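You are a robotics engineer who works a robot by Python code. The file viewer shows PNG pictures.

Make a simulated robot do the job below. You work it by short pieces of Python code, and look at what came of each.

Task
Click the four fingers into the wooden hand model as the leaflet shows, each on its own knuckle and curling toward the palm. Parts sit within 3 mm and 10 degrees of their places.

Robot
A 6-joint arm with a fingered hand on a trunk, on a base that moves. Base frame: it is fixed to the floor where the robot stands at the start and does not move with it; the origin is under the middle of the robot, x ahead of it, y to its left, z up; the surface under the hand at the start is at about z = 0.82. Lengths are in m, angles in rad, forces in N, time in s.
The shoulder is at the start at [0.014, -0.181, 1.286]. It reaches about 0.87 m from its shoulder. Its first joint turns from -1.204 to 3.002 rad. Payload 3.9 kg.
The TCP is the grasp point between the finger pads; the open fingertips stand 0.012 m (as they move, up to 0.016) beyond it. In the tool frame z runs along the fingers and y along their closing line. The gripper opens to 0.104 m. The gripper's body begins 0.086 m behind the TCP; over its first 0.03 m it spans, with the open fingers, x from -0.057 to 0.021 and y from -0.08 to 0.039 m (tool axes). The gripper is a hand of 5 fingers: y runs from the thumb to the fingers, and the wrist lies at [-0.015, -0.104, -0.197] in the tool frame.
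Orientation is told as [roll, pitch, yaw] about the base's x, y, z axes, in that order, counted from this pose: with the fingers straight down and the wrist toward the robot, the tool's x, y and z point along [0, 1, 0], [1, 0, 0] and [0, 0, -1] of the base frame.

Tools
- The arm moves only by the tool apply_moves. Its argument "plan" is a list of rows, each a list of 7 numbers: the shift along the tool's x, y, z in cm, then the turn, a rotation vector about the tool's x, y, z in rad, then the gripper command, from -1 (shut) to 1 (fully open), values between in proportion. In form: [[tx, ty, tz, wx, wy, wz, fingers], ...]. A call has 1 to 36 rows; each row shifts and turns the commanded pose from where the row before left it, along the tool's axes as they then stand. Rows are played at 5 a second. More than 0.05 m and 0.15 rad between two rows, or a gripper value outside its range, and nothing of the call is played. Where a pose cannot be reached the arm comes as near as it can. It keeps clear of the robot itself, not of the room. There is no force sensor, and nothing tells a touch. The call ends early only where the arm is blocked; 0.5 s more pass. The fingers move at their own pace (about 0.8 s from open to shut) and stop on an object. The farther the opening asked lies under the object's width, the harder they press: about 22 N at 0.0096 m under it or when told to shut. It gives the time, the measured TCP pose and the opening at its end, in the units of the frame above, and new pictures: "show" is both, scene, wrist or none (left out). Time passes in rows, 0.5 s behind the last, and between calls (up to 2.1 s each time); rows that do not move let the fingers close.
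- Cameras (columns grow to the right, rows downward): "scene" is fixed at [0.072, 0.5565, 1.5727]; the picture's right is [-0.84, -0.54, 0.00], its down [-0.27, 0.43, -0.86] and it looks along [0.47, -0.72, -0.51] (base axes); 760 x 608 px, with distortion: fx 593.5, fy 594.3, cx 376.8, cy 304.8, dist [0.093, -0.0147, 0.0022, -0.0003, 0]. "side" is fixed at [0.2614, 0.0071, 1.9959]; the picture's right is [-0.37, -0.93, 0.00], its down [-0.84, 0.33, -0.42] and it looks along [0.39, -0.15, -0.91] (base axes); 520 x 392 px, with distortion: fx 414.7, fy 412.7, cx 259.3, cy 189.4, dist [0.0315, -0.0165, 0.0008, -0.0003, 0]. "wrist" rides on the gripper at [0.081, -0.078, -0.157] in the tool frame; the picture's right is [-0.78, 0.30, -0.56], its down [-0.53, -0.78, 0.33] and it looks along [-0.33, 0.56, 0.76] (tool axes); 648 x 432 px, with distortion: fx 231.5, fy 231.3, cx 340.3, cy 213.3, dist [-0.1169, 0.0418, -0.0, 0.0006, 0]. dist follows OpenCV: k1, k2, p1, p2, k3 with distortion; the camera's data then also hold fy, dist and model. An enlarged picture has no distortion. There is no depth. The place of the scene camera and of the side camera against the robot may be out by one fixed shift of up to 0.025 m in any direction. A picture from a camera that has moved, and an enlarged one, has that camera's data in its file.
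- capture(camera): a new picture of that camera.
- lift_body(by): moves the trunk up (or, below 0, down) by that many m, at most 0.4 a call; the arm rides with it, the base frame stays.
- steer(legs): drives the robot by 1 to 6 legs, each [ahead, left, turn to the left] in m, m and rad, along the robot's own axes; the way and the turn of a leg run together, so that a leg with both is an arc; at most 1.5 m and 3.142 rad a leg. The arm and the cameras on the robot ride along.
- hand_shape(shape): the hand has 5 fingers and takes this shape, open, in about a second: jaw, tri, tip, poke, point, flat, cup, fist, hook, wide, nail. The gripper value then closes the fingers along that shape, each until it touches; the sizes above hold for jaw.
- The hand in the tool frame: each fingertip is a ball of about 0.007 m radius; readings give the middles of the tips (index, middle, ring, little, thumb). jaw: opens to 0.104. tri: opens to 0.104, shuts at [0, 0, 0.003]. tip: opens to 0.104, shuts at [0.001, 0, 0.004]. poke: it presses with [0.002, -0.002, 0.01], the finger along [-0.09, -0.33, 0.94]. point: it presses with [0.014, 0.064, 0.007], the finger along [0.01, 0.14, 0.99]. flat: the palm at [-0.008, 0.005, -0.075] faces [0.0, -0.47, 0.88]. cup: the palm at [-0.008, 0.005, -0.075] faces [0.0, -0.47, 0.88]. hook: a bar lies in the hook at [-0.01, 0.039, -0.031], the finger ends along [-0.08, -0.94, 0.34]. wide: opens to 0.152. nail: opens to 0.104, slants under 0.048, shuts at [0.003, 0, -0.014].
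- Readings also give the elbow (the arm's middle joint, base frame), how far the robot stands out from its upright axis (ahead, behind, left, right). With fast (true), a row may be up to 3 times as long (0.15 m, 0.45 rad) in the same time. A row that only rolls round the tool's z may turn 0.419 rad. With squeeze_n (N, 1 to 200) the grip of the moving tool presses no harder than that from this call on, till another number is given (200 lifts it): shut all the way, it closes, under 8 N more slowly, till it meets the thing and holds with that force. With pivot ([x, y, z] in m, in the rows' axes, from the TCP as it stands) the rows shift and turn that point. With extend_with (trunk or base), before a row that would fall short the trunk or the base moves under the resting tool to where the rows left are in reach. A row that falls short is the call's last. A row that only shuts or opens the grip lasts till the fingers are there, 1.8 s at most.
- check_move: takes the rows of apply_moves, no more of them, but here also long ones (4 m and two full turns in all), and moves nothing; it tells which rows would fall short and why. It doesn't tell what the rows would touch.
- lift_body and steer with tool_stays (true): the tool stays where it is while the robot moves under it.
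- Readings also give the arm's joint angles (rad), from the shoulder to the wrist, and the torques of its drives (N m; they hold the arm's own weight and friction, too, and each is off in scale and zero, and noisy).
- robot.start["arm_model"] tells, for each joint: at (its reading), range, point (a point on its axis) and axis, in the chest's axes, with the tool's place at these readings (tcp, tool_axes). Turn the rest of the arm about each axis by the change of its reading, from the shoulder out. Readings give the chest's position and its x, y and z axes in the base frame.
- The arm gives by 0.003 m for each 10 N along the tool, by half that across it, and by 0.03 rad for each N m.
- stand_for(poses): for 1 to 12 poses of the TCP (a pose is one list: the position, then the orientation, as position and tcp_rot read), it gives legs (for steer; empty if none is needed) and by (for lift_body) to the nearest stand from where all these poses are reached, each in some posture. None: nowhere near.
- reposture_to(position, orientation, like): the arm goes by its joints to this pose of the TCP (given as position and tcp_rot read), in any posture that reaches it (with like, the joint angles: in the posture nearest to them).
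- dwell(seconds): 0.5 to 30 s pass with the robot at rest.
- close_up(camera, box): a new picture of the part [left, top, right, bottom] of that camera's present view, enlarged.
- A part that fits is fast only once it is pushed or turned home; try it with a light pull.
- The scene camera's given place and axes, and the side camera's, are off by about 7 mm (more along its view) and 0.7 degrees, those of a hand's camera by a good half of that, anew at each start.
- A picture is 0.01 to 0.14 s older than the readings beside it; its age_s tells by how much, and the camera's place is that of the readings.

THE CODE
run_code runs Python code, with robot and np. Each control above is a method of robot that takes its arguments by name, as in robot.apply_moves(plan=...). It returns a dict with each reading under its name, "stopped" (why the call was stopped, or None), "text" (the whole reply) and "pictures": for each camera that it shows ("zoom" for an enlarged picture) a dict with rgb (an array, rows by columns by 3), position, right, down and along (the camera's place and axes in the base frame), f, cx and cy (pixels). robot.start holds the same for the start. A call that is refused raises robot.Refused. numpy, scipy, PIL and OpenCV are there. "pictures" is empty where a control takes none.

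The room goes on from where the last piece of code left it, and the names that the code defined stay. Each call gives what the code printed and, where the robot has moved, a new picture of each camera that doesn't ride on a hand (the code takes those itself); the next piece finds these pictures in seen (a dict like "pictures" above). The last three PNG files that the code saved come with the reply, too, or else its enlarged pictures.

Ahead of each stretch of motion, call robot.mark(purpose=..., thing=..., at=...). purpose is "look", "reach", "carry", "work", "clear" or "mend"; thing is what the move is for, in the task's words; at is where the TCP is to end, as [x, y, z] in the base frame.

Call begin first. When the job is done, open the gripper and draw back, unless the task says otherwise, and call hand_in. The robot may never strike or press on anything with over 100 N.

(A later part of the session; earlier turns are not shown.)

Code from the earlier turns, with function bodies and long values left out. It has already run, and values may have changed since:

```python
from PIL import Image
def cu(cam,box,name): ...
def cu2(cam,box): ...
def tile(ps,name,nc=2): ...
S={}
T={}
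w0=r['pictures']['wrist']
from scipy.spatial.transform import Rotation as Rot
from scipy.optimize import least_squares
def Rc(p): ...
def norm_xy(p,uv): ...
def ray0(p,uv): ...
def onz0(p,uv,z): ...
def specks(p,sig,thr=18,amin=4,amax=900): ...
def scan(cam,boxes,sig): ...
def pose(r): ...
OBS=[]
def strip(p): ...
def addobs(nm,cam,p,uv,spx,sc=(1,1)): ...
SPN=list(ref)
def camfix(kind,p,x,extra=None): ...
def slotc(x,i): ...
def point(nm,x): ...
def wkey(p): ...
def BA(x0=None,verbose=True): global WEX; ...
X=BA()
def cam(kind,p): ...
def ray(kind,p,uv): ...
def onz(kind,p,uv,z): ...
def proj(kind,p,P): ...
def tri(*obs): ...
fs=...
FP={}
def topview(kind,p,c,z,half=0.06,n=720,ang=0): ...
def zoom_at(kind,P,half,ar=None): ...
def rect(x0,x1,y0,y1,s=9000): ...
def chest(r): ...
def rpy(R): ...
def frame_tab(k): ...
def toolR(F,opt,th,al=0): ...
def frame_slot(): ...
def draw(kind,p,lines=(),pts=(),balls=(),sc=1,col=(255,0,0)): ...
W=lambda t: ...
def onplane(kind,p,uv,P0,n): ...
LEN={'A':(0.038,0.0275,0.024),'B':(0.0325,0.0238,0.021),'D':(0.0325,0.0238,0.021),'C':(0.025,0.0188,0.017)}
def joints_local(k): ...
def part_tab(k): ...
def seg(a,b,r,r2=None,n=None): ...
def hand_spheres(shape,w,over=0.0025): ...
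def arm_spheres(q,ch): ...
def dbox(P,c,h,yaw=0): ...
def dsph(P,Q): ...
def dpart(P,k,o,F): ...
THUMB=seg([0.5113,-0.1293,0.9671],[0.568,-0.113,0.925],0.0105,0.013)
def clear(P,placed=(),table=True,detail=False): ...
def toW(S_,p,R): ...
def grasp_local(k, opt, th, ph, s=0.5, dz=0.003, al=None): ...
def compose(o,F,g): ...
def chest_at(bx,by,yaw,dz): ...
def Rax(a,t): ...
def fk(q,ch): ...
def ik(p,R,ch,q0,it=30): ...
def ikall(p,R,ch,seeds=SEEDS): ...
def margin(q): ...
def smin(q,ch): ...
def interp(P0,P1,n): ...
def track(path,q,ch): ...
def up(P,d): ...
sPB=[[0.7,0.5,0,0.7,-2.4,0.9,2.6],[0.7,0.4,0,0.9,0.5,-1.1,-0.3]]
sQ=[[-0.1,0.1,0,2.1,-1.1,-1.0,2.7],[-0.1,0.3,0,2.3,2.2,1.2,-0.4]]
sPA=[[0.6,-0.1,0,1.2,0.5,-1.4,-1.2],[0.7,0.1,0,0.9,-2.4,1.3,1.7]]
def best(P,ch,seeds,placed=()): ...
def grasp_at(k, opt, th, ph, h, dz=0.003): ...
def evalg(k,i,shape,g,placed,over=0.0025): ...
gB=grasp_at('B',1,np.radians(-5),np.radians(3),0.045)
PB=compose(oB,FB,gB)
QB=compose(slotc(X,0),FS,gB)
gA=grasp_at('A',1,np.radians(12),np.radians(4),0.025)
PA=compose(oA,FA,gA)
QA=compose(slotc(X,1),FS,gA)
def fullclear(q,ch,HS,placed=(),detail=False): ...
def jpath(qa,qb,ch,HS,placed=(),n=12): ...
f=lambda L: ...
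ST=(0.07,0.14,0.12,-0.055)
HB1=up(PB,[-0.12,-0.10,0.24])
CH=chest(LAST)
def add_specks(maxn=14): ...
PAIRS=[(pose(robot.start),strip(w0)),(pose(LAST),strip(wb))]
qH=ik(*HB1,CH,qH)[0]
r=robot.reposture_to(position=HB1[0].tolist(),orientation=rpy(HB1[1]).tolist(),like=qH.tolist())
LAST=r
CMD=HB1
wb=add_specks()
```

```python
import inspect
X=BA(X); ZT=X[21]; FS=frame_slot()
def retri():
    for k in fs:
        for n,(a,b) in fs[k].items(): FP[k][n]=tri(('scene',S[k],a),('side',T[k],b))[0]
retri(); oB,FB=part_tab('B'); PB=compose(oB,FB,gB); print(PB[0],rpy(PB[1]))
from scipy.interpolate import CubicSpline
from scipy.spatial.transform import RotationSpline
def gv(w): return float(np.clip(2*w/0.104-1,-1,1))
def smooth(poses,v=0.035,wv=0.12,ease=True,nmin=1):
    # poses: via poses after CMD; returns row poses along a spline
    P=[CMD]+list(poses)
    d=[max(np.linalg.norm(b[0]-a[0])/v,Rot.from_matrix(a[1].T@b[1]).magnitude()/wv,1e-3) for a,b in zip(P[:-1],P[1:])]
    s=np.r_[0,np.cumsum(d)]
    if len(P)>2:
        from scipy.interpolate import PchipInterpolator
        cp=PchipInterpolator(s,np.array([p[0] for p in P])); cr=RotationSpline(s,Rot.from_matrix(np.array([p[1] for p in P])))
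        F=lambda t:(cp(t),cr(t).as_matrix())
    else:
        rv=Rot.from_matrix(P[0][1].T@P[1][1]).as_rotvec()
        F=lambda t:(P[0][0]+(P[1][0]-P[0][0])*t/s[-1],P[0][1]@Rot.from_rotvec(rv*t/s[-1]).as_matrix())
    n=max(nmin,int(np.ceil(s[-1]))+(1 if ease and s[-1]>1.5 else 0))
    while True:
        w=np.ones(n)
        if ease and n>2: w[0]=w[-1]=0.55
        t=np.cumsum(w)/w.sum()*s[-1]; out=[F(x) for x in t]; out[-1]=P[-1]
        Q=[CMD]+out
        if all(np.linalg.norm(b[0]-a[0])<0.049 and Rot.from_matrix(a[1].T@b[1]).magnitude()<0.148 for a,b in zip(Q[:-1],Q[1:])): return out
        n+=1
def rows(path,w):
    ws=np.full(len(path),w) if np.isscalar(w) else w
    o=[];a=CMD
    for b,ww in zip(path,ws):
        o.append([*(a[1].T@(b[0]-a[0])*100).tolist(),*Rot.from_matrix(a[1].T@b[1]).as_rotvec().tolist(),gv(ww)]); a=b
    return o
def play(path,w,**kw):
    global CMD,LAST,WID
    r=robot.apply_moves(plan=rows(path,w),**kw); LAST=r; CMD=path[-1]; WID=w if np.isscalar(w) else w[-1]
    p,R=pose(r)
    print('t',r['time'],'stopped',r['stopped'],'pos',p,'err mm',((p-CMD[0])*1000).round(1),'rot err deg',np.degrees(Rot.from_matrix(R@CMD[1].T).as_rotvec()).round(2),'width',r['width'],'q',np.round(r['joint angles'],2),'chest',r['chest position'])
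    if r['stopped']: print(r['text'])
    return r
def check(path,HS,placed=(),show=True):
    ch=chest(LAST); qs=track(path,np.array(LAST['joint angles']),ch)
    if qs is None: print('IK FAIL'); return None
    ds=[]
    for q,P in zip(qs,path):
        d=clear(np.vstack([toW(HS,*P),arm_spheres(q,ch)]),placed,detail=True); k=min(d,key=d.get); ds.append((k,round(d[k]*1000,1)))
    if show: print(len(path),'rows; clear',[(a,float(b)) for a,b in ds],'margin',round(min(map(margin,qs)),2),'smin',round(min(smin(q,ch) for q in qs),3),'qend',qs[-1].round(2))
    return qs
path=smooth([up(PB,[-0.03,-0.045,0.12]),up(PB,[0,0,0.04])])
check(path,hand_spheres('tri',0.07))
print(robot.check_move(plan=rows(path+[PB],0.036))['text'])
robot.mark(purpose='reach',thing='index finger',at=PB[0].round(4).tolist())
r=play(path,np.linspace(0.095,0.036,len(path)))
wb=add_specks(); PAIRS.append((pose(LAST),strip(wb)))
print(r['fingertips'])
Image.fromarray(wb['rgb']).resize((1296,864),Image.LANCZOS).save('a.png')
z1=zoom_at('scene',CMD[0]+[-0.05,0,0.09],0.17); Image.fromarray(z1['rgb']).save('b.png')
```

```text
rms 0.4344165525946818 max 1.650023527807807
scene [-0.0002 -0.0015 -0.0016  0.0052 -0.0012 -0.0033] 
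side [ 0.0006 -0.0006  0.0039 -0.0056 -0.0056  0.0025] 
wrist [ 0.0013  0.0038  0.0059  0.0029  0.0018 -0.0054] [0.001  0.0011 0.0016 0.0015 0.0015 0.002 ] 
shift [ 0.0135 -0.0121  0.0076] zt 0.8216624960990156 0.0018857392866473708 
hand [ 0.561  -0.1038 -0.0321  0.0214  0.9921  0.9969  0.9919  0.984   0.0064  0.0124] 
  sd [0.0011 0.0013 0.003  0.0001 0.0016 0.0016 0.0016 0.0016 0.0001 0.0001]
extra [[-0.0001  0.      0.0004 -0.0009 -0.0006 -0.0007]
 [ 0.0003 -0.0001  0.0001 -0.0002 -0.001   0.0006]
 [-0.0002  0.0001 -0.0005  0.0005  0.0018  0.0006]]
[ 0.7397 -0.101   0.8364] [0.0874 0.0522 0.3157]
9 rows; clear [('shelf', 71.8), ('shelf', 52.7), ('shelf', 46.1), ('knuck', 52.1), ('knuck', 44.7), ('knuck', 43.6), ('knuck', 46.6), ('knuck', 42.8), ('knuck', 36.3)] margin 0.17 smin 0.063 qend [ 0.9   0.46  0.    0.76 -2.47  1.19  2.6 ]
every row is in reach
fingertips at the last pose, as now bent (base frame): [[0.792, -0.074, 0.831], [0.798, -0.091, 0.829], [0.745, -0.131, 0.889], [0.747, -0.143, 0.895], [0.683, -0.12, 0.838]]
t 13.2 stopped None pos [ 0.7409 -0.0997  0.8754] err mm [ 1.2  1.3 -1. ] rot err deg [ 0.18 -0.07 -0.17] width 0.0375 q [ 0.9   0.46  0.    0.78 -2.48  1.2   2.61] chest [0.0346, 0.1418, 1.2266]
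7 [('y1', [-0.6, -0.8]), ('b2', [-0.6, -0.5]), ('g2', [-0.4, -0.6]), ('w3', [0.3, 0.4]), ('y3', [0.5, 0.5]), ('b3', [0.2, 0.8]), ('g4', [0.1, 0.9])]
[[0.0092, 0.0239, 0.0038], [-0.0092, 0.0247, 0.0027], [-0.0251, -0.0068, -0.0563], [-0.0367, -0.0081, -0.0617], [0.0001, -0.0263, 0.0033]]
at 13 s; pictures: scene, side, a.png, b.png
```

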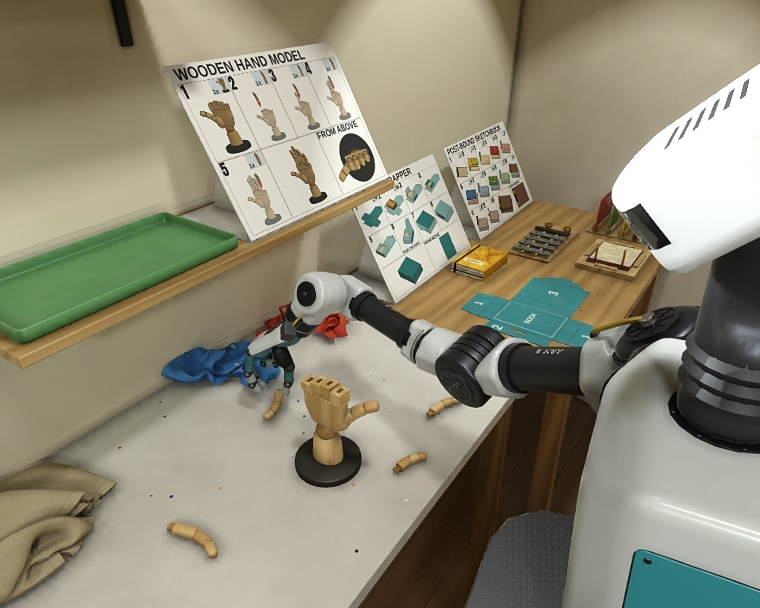

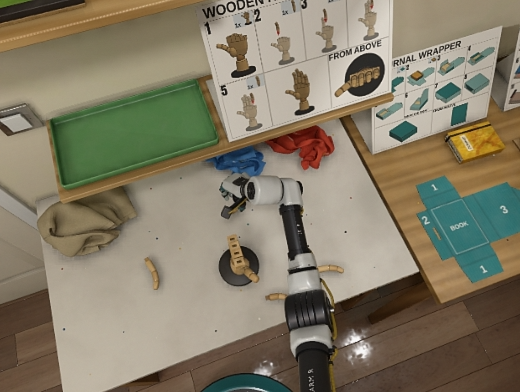

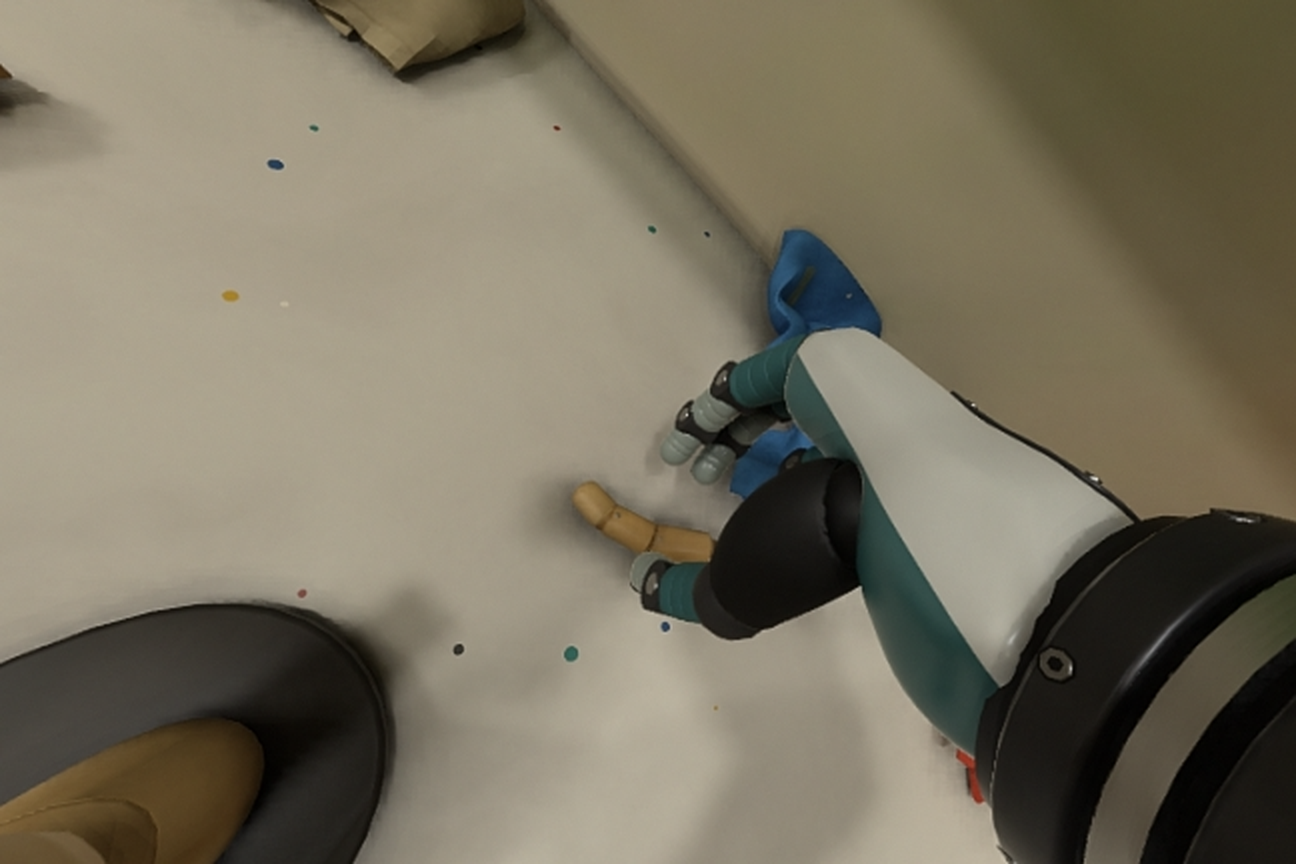

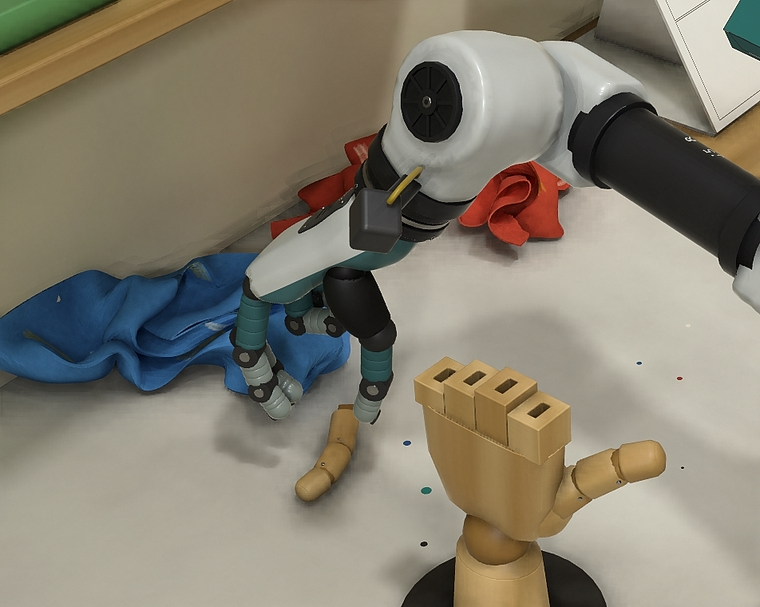

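```python
print(LAST['text'])
K4=cu2('scene',[296,368,356,416]); K5=cu2('side',[212,226,264,266])
Image.fromarray(K4['rgb']).save('a.png'); Image.fromarray(K5['rgb']).resize((1040,784),Image.LANCZOS).save('b.png')
z2=cu2('scene',[270,365,420,495]); Image.fromarray(z2['rgb']).save('c.png')
```

```text
time: 13.2
position: [0.7409, -0.0997, 0.8754]
tcp_rot: [0.09, 0.05, 0.313]
width: 0.0375
shape: tri
fingertips: [[0.0092, 0.0239, 0.0038], [-0.0092, 0.0247, 0.0027], [-0.0251, -0.0068, -0.0563], [-0.0367, -0.0081, -0.0617], [0.0001, -0.0263, 0.0033]]
joint angles: [0.897, 0.459, 0.0, 0.775, -2.475, 1.197, 2.608]
joint torques: [17.3, 4.21, -0.61, 8.05, 0.97, -0.59, 0.12]
elbow: [0.3521, -0.1467, 1.0548]
joints allow a turn about the tool's z of: [0.175, -0.349]
trunk travel left (down, up): [-0.333, 0.124]
robot x, y, heading: [0.048, 0.146, 0.126]
stands out: [0.722, 0.325, 0.294, 0.488]
chest position: [0.0346, 0.1418, 1.2266]
chest axes: [[0.9915, 0.1224, -0.0451], [-0.1224, 0.9925, 0.0031], [0.0452, 0.0024, 0.999]]
at 13 s; pictures: a.png, b.png, c.png
```

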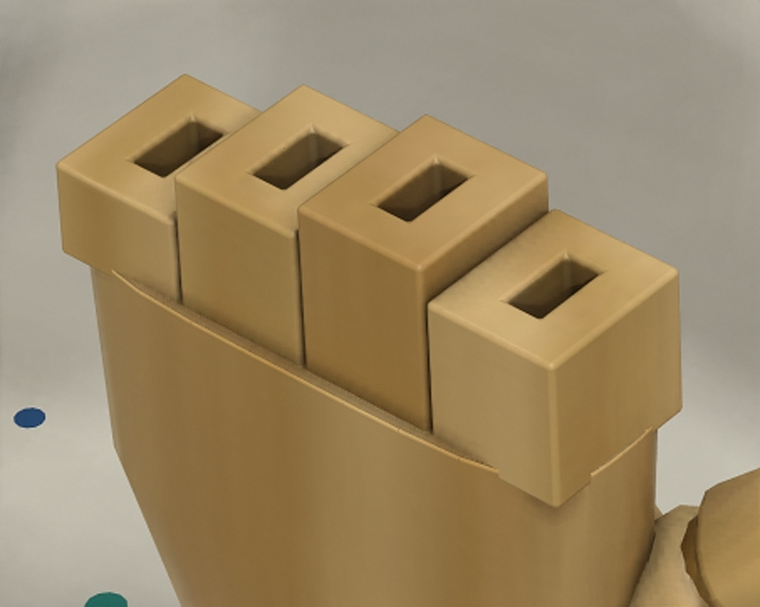

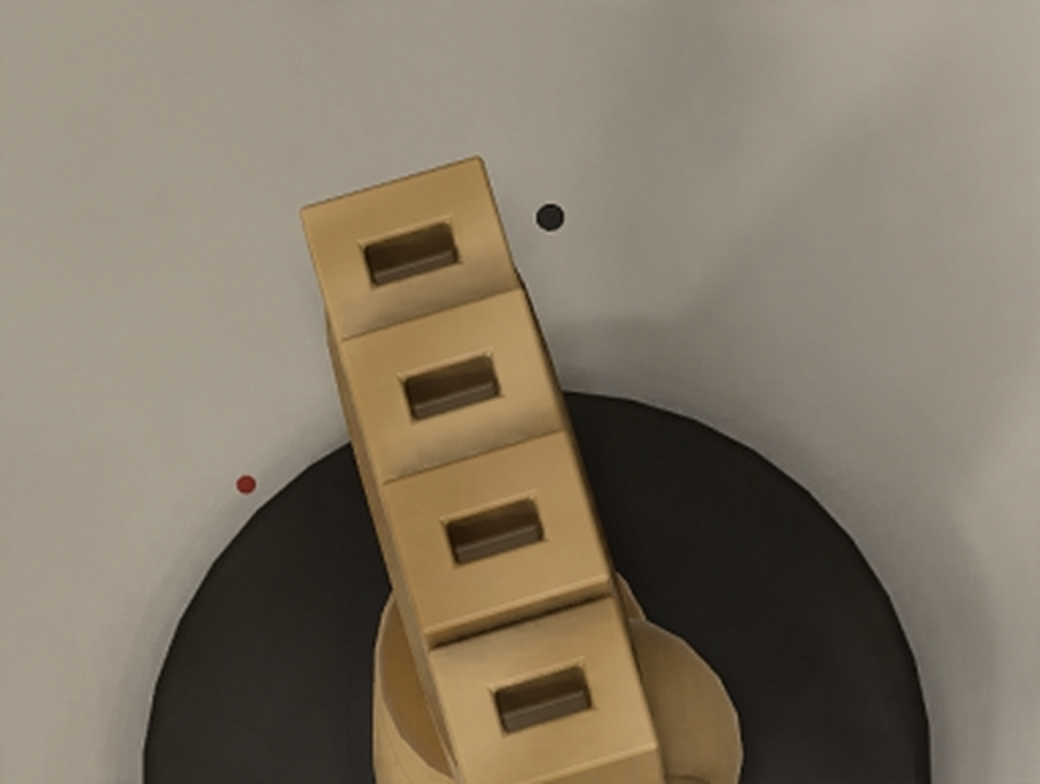

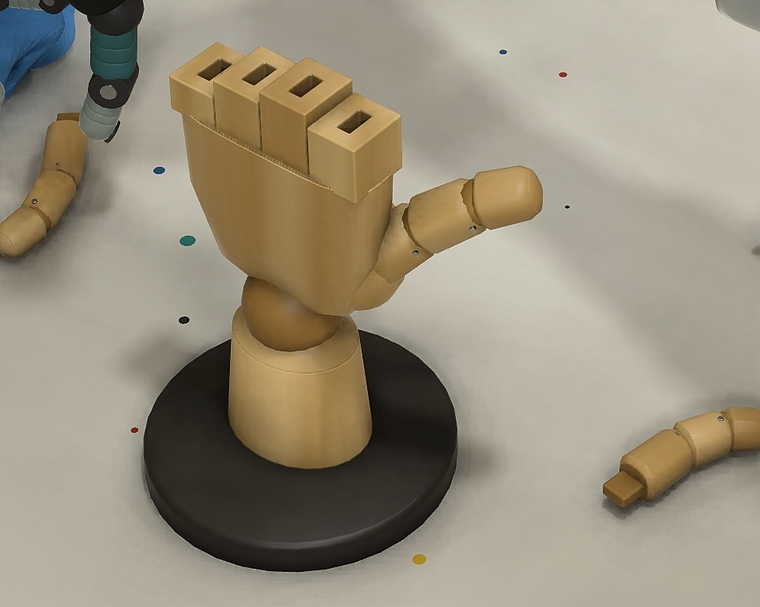

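```python
X=BA(X); ZT=X[21]; retri(); XB=X.copy()   # XB: calibration with the model at its first place
HM=X[22:25].copy(); HM0=HM.copy()
def slotc(x,i,hm=None):
    hx,hy,yaw=(HM if x is X else x[22:25]) if hm is None else hm
    return np.array([hx+i*x[25]*np.cos(yaw),hy+i*x[25]*np.sin(yaw),x[26+i]])
def hframe(hm=None):
    hm=HM if hm is None else hm
    return slotc(X,0,hm),Rot.from_rotvec([0,0,hm[2]]).as_matrix()
def slotcorner(i,j,hm):
    a,b=[(-1,1),(1,1),(1,-1),(-1,-1)][j]
    return slotc(X,i,hm)+hframe(hm)[1]@[a*X[30]/2,b*X[31]/2,0]
obs=[]
for i,L in {0:[(541,320),(498,300),(567,251),(611,272)],1:[(409,223),(371,204),(436,154),(477,176)],2:[(282,191),(245,172),(312,125),(350,145)],3:[(163,179),(126,160),(192,114),None]}.items():
    for j,uv in enumerate(L):
        if uv: obs.append(('scene',K4,i,j,np.array(uv,float)))
for i,L in {0:[(503,735),(489,686),(586,661),(597,707)],1:[(453,566),(440,518),(538,494),(548,541)],2:[(411,422),(397,374),(493,350),(503,396)],3:[(372,287),(358,241),(451,217),(462,263)]}.items():
    for j,uv in enumerate(L): obs.append(('side',K5,i,j,(np.array(uv)+0.5)/2-0.5))
s=least_squares(lambda h:np.concatenate([(proj(k,p,slotcorner(i,j,h))[0]-uv)/p['f']*1000 for k,p,i,j,uv in obs]),HM)
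HM=s.x; print('new',HM,'old',HM0,'rms mrad',np.sqrt(np.mean(s.fun**2)))
ctr=lambda hm:(slotc(X,1,hm)+slotc(X,2,hm))/2
print('moved',ctr(HM)-ctr(HM0),np.linalg.norm(ctr(HM)-ctr(HM0)),np.degrees(HM[2]-HM0[2]))
o0,R0h=hframe(HM0)
THL=np.c_[(THUMB[:,:3]-o0)@R0h,THUMB[:,3]]; STL=(np.array([0.5935,-0.105,0])-o0*[1,1,0])@R0h
def frame_slot():
    yaw=HM[2]; e1=np.array([np.cos(yaw),np.sin(yaw),0]); u=np.array([0,0,1.]); 
    return np.c_[u,np.cross(u,-e1),e1]
def clear(P,placed=(),table=True,detail=False):
    D={}; o,Rh=hframe(); st=o*[1,1,0]+Rh@STL
    if table: D['table']=dbox(P,np.array([0.68,-0.03,ZT-0.04]),np.array([0.305,0.5,0.04])).min()
    D['shelf']=dbox(P,np.array([0.88,-0.13,1.3]),np.array([0.125,0.42,0.165])).min()
    D['knuck']=min(dbox(P,slotc(X,i)-[0,0,0.06],np.array([0.0107,0.0135,0.06]),HM[2]).min() for i in range(4))
    D['stand']=min(dbox(P,st+[0,0,ZT+0.006],np.array([0.05,0.05,0.007])).min(),dsph(P,seg(st+[0,0,0.84],st+[0,0,0.9],0.024)).min())
    D['thumb']=dsph(P,toW(THL,o,Rh)).min()
    for k,i in placed: D['f%d'%i]=dpart(P,k,slotc(X,i),frame_slot()).min()
    return D if detail else min(D.values())
FS=frame_slot(); oB,FB=part_tab('B'); PB=compose(oB,FB,gB); QB=compose(slotc(X,0),FS,gB); QA=compose(slotc(X,1),FS,gA); CH=chest(LAST)
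print(PB[0],rpy(PB[1]))
for nm,P,s_ in [('PB',PB,sPB[:1]),('QB',QB,sQ),('QB+',up(QB,[0,0,0.06]),sQ),('QA',QA,sQ)]: print('  ',nm,f(best(P,CH,s_)))
check([PB],hand_spheres('tri',0.036))
def part_lines(k,o,F):
    J=joints_local(k); L=[]
    for i in range(3):
        d=(J[i+1]-J[i])/LEN[k][i]; c=np.array([-d[1],d[0],0])*0.0083
        L.append([o+F@v for v in (J[i]-c,J[i+1]-c,J[i+1]+c,J[i]+c,J[i]-c)])
    for z in (-0.0027,0.0027): L.append([o+F@np.array(v) for v in ((0,-.0057,z),(-.011,-.0057,z),(-.011,.0057,z),(0,.0057,z))])
    return L
ftn=np.array(LAST['fingertips'])
zs=zoom_at('scene',CMD[0]+[0,0,-0.01],0.06); zw=zoom_at('wrist',CMD[0]+[0,0,-0.015],0.06)
balls=[(CMD[0]+CMD[1]@t,0.007) for t in ftn[[0,1,4]]]
Image.fromarray(draw('scene',zs,part_lines('B',oB,FB),balls=balls,sc=1.4)).save('a.png')
Image.fromarray(draw('wrist',zw,part_lines('B',oB,FB),balls=balls,sc=1.8)).save('b.png')
```

```text
rms 0.43542314583016734 max 2.3489076256168873
scene [-0.0001 -0.0009 -0.0025  0.0051 -0.0018 -0.0037] 
side [ 0.0008 -0.0012  0.0032 -0.0057 -0.0059  0.0018] 
wrist [ 0.0016  0.0037  0.0058  0.0032  0.0014 -0.0058] [0.0009 0.0011 0.0016 0.0013 0.0014 0.0017] 
shift [ 0.0129 -0.0117  0.0084] zt 0.8204426075827362 0.0016036613542995647 
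hand [ 0.5613 -0.1038 -0.0313  0.0214  0.9913  0.9961  0.9911  0.9832  0.0065  0.0124] 
  sd [0.001  0.0012 0.0027 0.0001 0.0015 0.0015 0.0015 0.0015 0.0001 0.0001]
extra [[-0.0002 -0.0001  0.0003 -0.0012 -0.0006 -0.0006]
 [ 0.0002 -0.     -0.      0.0001 -0.0007  0.0008]
 [-0.0001  0.0001 -0.0009  0.0003  0.0016  0.0008]
 [ 0.0001 -0.      0.0003  0.0002 -0.0001 -0.0005]]
new [ 0.5399 -0.0497 -0.0754] old [ 0.5613 -0.1038 -0.0313] rms mrad 0.20523744813083888
moved [-0.0215  0.0527  0.    ] 0.056886969831598806 -2.524797367271008
[ 0.7405 -0.1009  0.8352] [0.0874 0.0522 0.3165]
   PB [([0.89, 0.44, 0.64, -2.45, 1.08, 2.52], 63, 0.053)]
   QB [None, ([-0.15, -0.19, 2.45, 2.13, 0.95, -0.69], 154, 0.056)]
   QB+ [None, None]
   QA [None, ([-0.05, -0.08, 2.42, 2.25, 1.13, -1.14], 144, 0.057)]
1 rows; clear [('table', 1.7)] margin 0.41 smin 0.053 qend [ 0.89  0.44  0.    0.64 -2.45  1.08  2.52]
at 13 s; pictures: a.png, b.png
```

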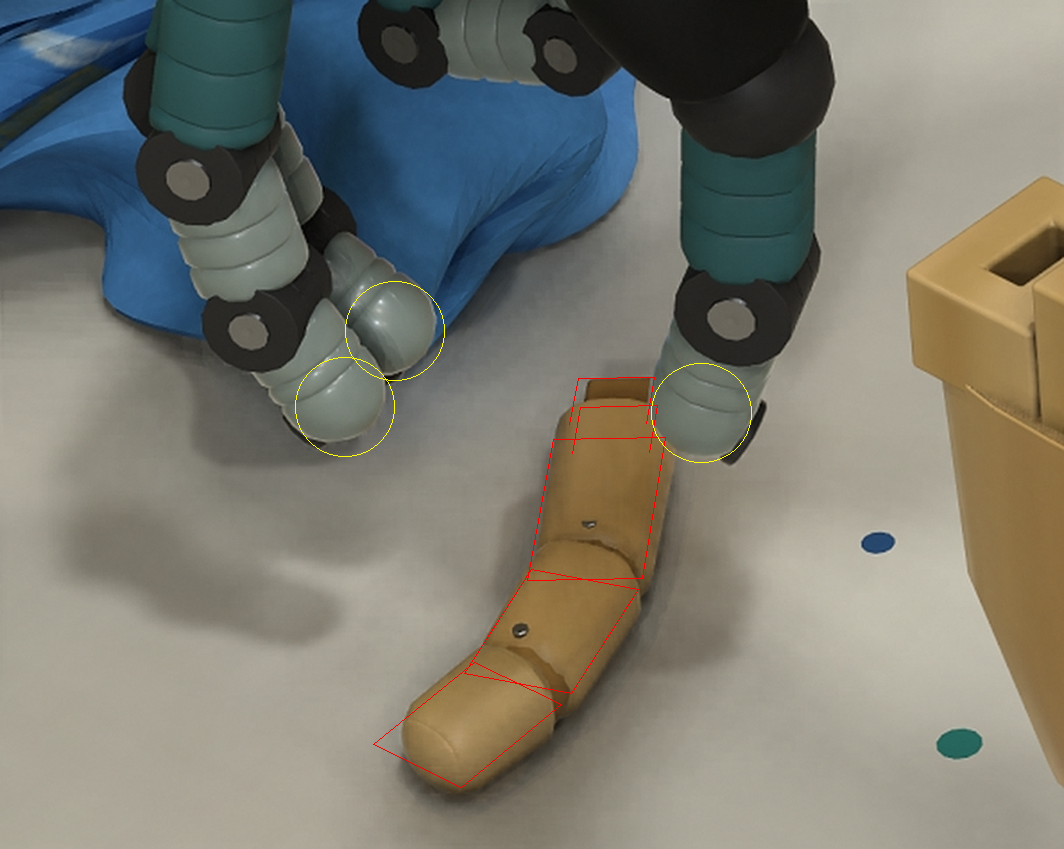

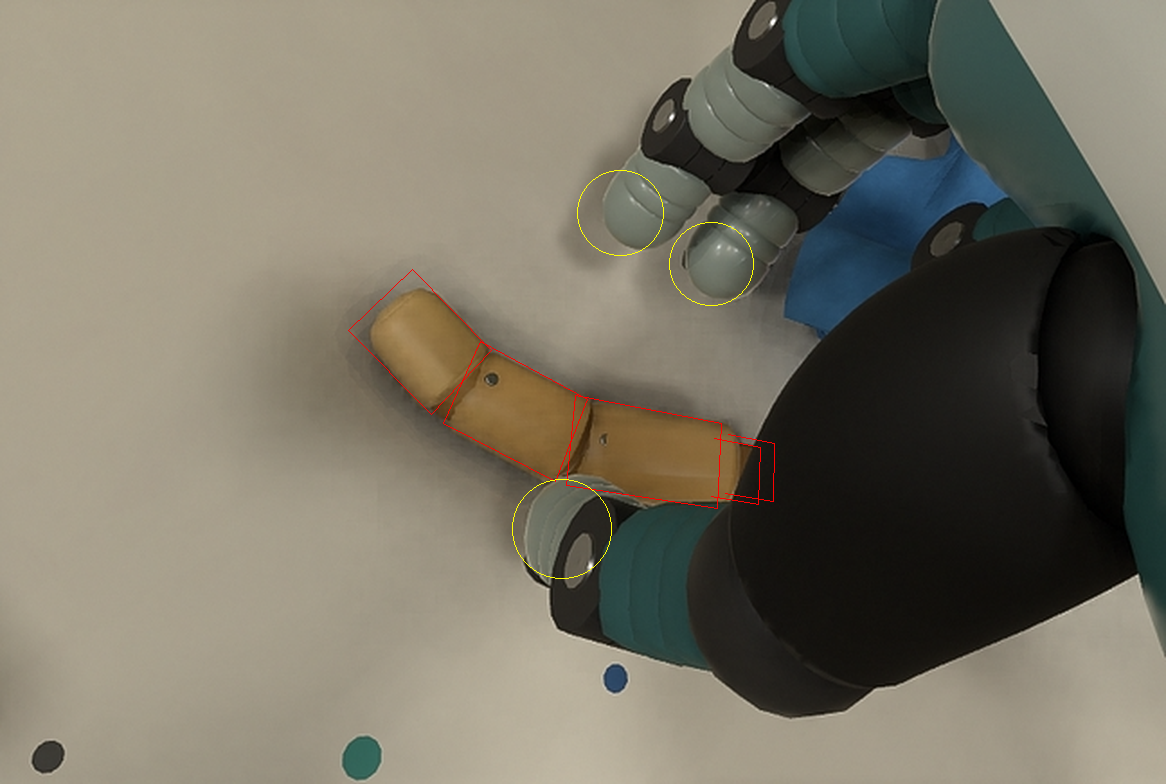

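```python
robot.mark(purpose='reach',thing='index finger',at=PB[0].round(4).tolist())
path=[up(PB,[0,0,0.024]),up(PB,[0,0,0.009]),up(PB,[0,0,0.002]),PB]
path+= [PB,PB,PB]
r=play(path,[0.036]*4+[0.024,0.014,0.006])
print(r['fingertips'])
wb=robot.capture(camera='wrist')['pictures']['wrist']; PAIRS.append((pose(LAST),strip(wb)))
ftn=np.array(LAST['fingertips'])
zs=zoom_at('scene',CMD[0]+[0,0,0.01],0.06); zw=zoom_at('wrist',CMD[0],0.055)
balls=[(CMD[0]+CMD[1]@t,0.007) for t in ftn[[0,1,4]]]
Image.fromarray(draw('scene',zs,part_lines('B',oB,FB),balls=balls,sc=1.4)).save('a.png')
Image.fromarray(draw('wrist',zw,part_lines('B',oB,FB),balls=balls,sc=1.8)).save('b.png')
```

```text
t 16.1 stopped None pos [ 0.7412 -0.101   0.8364] err mm [ 0.7 -0.1  1.2] rot err deg [ 0.31 -0.09 -0.21] width 0.0123 q [ 0.89  0.44  0.    0.65 -2.46  1.09  2.54] chest [0.0331, 0.1428, 1.2266]
[[0.0089, 0.0106, 0.003], [-0.0087, 0.0122, 0.003], [-0.0258, -0.0073, -0.0615], [-0.0362, -0.0072, -0.0684], [0.0015, -0.0095, 0.0011]]
at 16 s; pictures: scene, side, a.png, b.png
```

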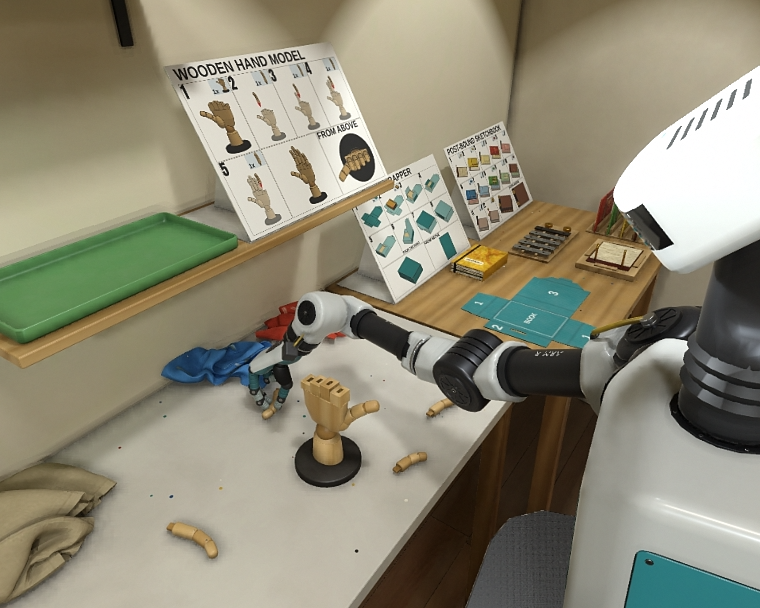

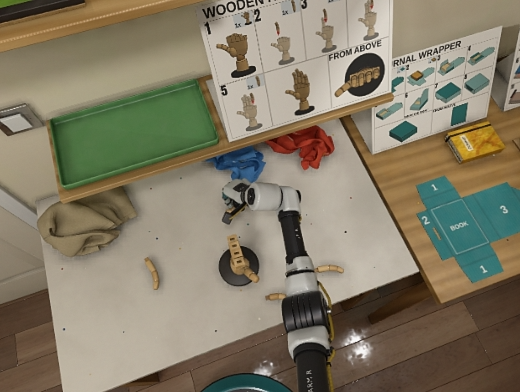

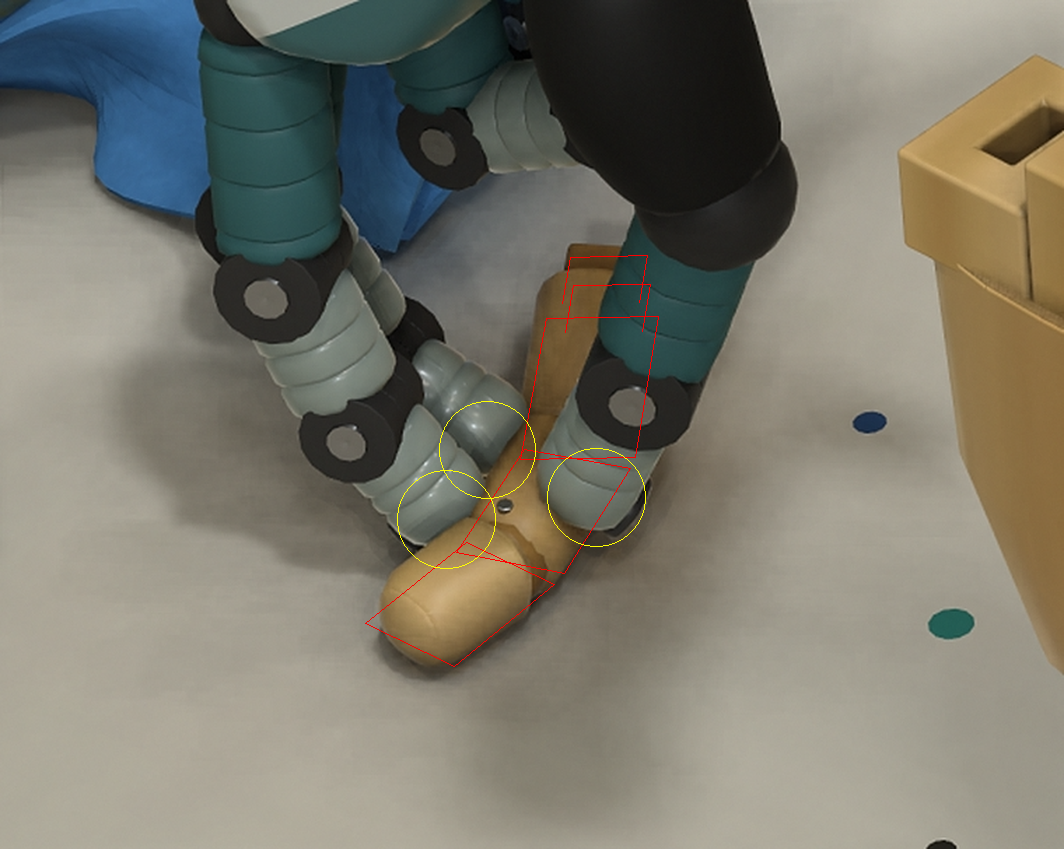

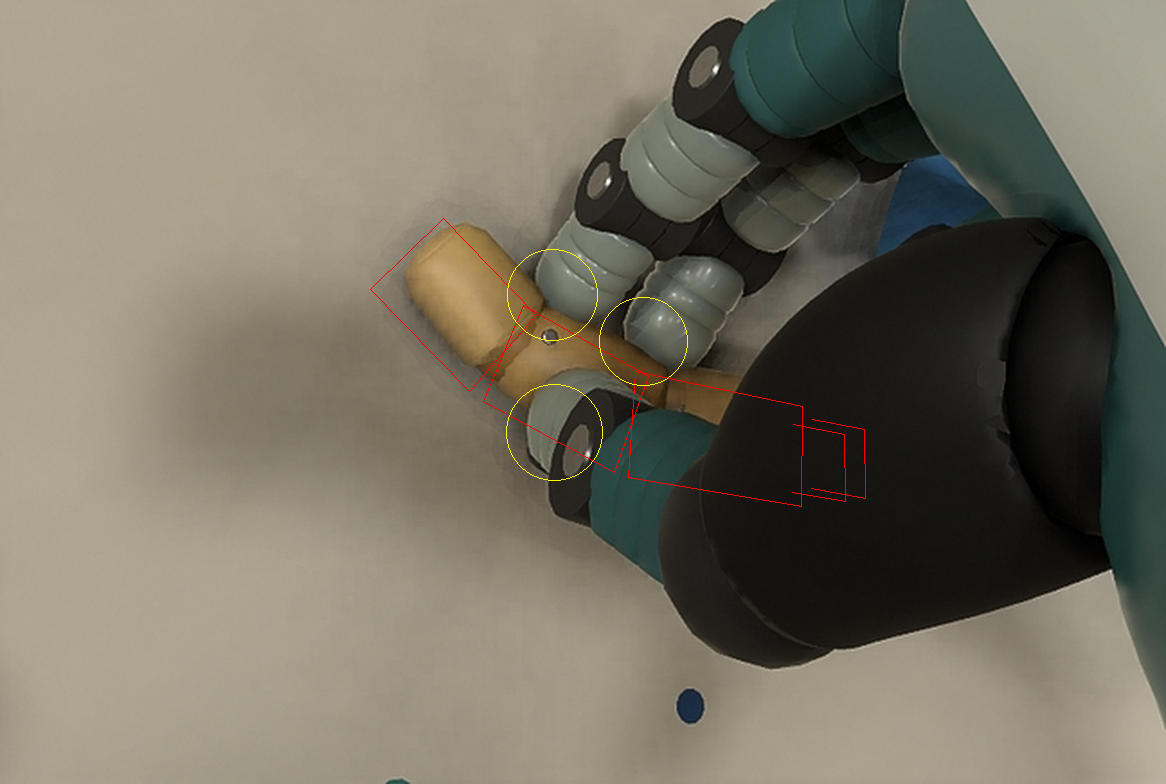

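```python
for (p,R),c in PAIRS:
    print((np.array(c['position'])-p)@R, np.degrees(Rot.from_matrix(Rc(c)@R).as_rotvec()))
print('cmd',(np.array(wb['position'])-CMD[0])@CMD[1],np.degrees(Rot.from_matrix(Rc(wb)@CMD[1]).as_rotvec()))
print(zw['position'],wb['position'])
wb=add_specks()
zs=zoom_at('scene',CMD[0]+[0,0,0.0],0.035); zw=zoom_at('wrist',CMD[0],0.03); zd=zoom_at('side',CMD[0]+[0,0,0.0],0.06)
Image.fromarray(draw('scene',zs,sc=1.4)).save('a.png')
Image.fromarray(draw('wrist',zw,sc=1.8)).save('b.png')
Image.fromarray(draw('side',zd,sc=1.8)).save('c.png')
print(LAST['text'])
```

```text
[ 0.083  -0.0774 -0.1558] [  38.4561  -38.3651 -143.7034]
[ 0.0823 -0.0773 -0.1569] [  38.7296  -38.5029 -143.5929]
[ 0.0828 -0.0778 -0.1579] [  38.7253  -38.4776 -143.6672]
[ 0.0805 -0.0783 -0.1579] [  38.6011  -38.3908 -143.6031]
[ 0.0831 -0.0771 -0.1591] [  38.7041  -38.5449 -143.5396]
cmd [ 0.0823 -0.0768 -0.1604] [  38.5339  -38.8679 -143.8086]
[ 0.6547 -0.0574  1.006 ] [ 0.6547 -0.0574  1.006 ]
9 [('y1', [0.6, -0.5]), ('b2', [0.5, -0.6]), ('g2', [0.3, -0.5]), ('r2', [-0.2, -0.6]), ('g3', [0.5, -1.7]), ('w3', [-0.4, -1.2]), ('y3', [-0.6, -1.2]), ('r3', [0.2, -1.9]), ('b3', [-0.6, -1.6])]
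time: 16.1
position: [0.7412, -0.101, 0.8364]
tcp_rot: [0.092, 0.049, 0.313]
width: 0.0123
shape: tri
fingertips: [[0.0089, 0.0106, 0.003], [-0.0087, 0.0122, 0.003], [-0.0258, -0.0073, -0.0615], [-0.0362, -0.0072, -0.0684], [0.0015, -0.0095, 0.0011]]
joint angles: [0.89, 0.436, 0.0, 0.654, -2.456, 1.086, 2.536]
joint torques: [16.17, 4.74, -0.61, 5.98, 0.55, -0.51, -0.04]
elbow: [0.353, -0.1407, 1.0473]
joints allow a turn about the tool's z of: [0.175, -0.175]
trunk travel left (down, up): [-0.333, 0.124]
robot x, y, heading: [0.048, 0.146, 0.126]
stands out: [0.713, 0.325, 0.294, 0.486]
chest position: [0.0331, 0.1428, 1.2266]
chest axes: [[0.9915, 0.1225, -0.0444], [-0.1225, 0.9925, 0.0027], [0.0444, 0.0028, 0.999]]
at 16 s; pictures: a.png, b.png, c.png
```

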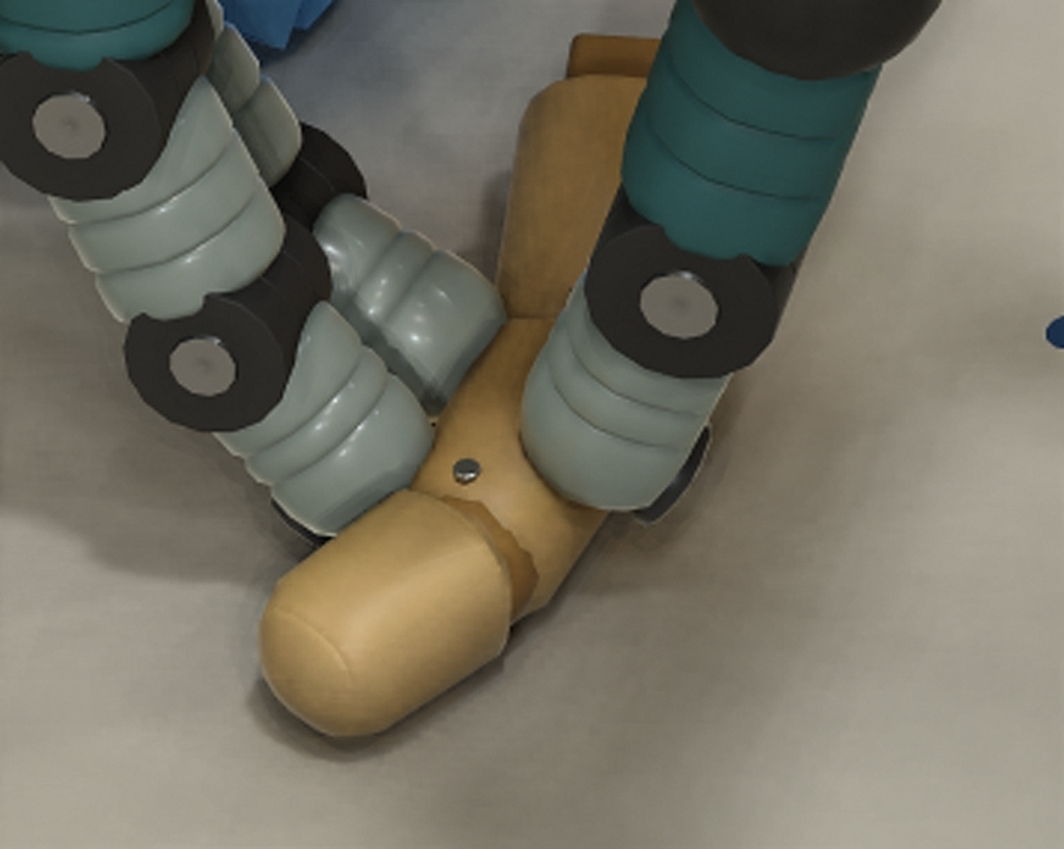

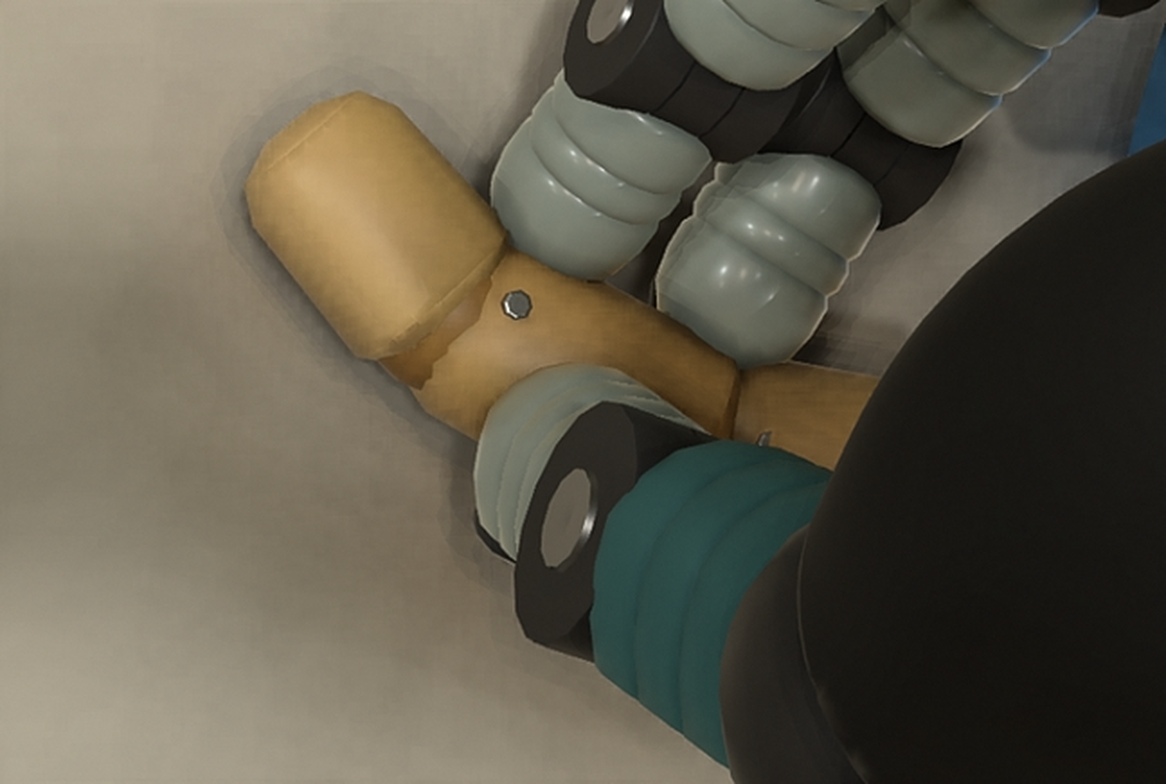

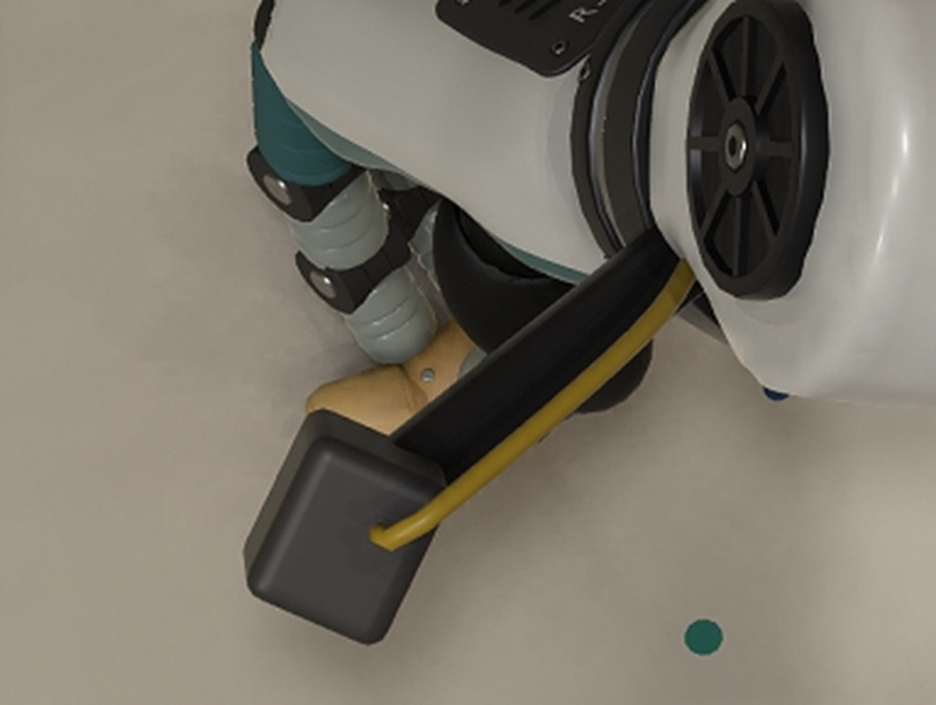

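```python
X=BA(X,verbose=True); ZT=X[21]; retri()
un=lambda uv,s:(np.array(uv)+0.5)/s-0.5
MOUNT_R=Rot.from_matrix(np.array([Rc(c)@R for (p,R),c in PAIRS])).mean().as_matrix()
MOUNT_P=np.mean([(np.array(c['position'])-p)@R for (p,R),c in PAIRS],0); print(MOUNT_P)
def toolpose(c):
    o,R=np.array(c['position']),Rc(c); ex=WEX.get(wkey(c))
    if ex is not None: o=o+ex[:3]; R=R@Rot.from_rotvec(ex[3:]).as_matrix().T
    Rt=R.T@MOUNT_R; return o-Rt@MOUNT_P,Rt
tp=toolpose(zw); print('tool',tp[0],CMD[0])
for nm,ob in dict(pin=[('scene',zs,un((466,470),1.4)),('wrist',zw,un((516,304),1.8)),('side',zd,un((428,375),1.8))],
    dip=[('scene',zs,un((203,365),1.4)),('side',zd,un((321,287),1.8)),('wrist',zw,un((608,15),1.8))],pip=[('scene',zs,un((70,125),1.4)),('side',zd,un((278,191),1.8))],
    ip=[('scene',zs,un((679,305),1.4)),('wrist',zw,un((567,518),1.8))],
    itip=[('scene',zs,un((352,462),1.4)),('side',zd,un((395,328),1.8)),('wrist',zw,un((572,205),1.8))],
    ttip=[('scene',zs,un((605,432),1.4)),('wrist',zw,un((563,455),1.8))]).items():
    P,e=tri(*ob); print(nm,P,'over table',round((P[2]-ZT)*1000,1),'tool',((P-tp[0])@tp[1]*1000).round(1),round(e*1000,2))
print(FP['B']['p2'],FP['B']['p2'][2]-ZT)
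```

```text
rms 0.43915756448470733 max 1.9352834103958867
scene [-0.     -0.0011 -0.0022  0.0051 -0.0021 -0.0037] 
side [ 0.0006 -0.001   0.0035 -0.0057 -0.0061  0.0016] 
wrist [ 0.0014  0.0038  0.0056  0.0031  0.001  -0.0058] [0.0009 0.0011 0.0016 0.0012 0.0011 0.0016] 
shift [ 0.0128 -0.0119  0.0083] zt 0.821130258888257 0.0015819110153262243 
hand [ 0.561  -0.1035 -0.0311  0.0214  0.9918  0.9966  0.9916  0.9837  0.0065  0.0124] 
  sd [0.001  0.0012 0.0026 0.0001 0.0015 0.0015 0.0015 0.0015 0.0001 0.0001]
extra [[-0.0001 -0.      0.0004 -0.0013 -0.001  -0.0004]
 [ 0.0003 -0.      0.0001 -0.0001 -0.0012  0.0009]
 [-0.0001  0.0002 -0.0008  0.0005  0.0013  0.0009]
 [ 0.      0.      0.0007  0.0004 -0.0001 -0.0003]
 [-0.0002 -0.0002 -0.0006 -0.0004  0.0012 -0.0005]]
[ 0.0823 -0.0776 -0.1575]
tool [ 0.7414 -0.1006  0.8375] [ 0.7405 -0.1009  0.8352]
pin [ 0.739  -0.0923  0.8367] over table 15.6 tool [8.5 0.3 1.6] 0.18
dip [ 0.7562 -0.0802  0.8487] over table 27.6 tool [ 15.9  19.7 -10.8] 0.25
pip [ 0.7658 -0.0776  0.8721] over table 51.0 tool [ 17.6  28.5 -34.6] 0.18
ip [ 0.7201 -0.1004  0.8576] over table 36.4 tool [  8.4 -21.2 -18.4] 0.07
itip [ 0.7506 -0.0905  0.8335] over table 12.4 tool [ 6.4 12.   4. ] 0.29
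ttip [ 0.733  -0.1029  0.8363] over table 15.2 tool [ 0.2 -8.7  1.6] 0.21
[ 0.7372 -0.0924  0.8363] 0.015194702408840355
at 16 s; pictures: none, as the robot has not moved
```

```python
oB,FB=part_tab('B')
gB=grasp_at('B',1,np.radians(1),np.radians(-1),0.045,dz=-0.0005)
PB=compose(oB,FB,gB); print(PB[0],CMD[0])
path=[CMD]+smooth([PB],nmin=2)
check(path,hand_spheres('tri',0.028))
print(clear(np.vstack([toW(hand_spheres('tri',0.028),*PB),arm_spheres(ik(*PB,chest(LAST),LAST['joint angles'])[0],chest(LAST))]),detail=True))
robot.mark(purpose='mend',thing='index finger',at=PB[0].round(4).tolist())
path=path+[PB]*3
r=play(path,[0.028]*(len(path)-3)+[0.02,0.013,0.007])
print(r['fingertips'],r['joint torques'])
zs=zoom_at('scene',CMD[0]+[0,0,0.0],0.04); zw=zoom_at('wrist',CMD[0],0.035)
Image.fromarray(draw('scene',zs,sc=1.2)).save('a.png')
Image.fromarray(draw('wrist',zw,sc=1.5)).save('b.png')
print(toolpose(zw)[0])
```

```text
[ 0.7397 -0.1002  0.8324] [ 0.7405 -0.1009  0.8352]
3 rows; clear [('table', 1.2), ('table', 1.0), ('knuck', -0.5)] margin 0.37 smin 0.051 qend [ 0.78  0.44  0.    0.82 -2.49  1.02  2.57]
{'table': np.float64(0.0004334029913786036), 'shelf': np.float64(0.10676555556736587), 'knuck': np.float64(-0.000508478207569215), 'stand': np.float64(0.06917596472006421), 'thumb': np.float64(0.056979129832292405)}
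t 19.2 stopped None pos [ 0.7394 -0.1007  0.8326] err mm [-0.3 -0.5  0.2] rot err deg [ 0.16  0.32 -0.08] width 0.0128 q [ 0.78  0.44  0.    0.84 -2.51  1.04  2.58] chest [0.0343, 0.1416, 1.2271]
[[0.0089, 0.0117, 0.0046], [-0.0072, 0.0133, 0.0018], [-0.0242, -0.0074, -0.0623], [-0.0362, -0.0072, -0.0684], [0.0, -0.0113, 0.0015]] [17.23, 4.87, -0.63, 7.86, 0.95, -0.67, 0.08]
[ 0.7406 -0.1004  0.8315]
at 19 s; pictures: scene, side, a.png, b.png
```

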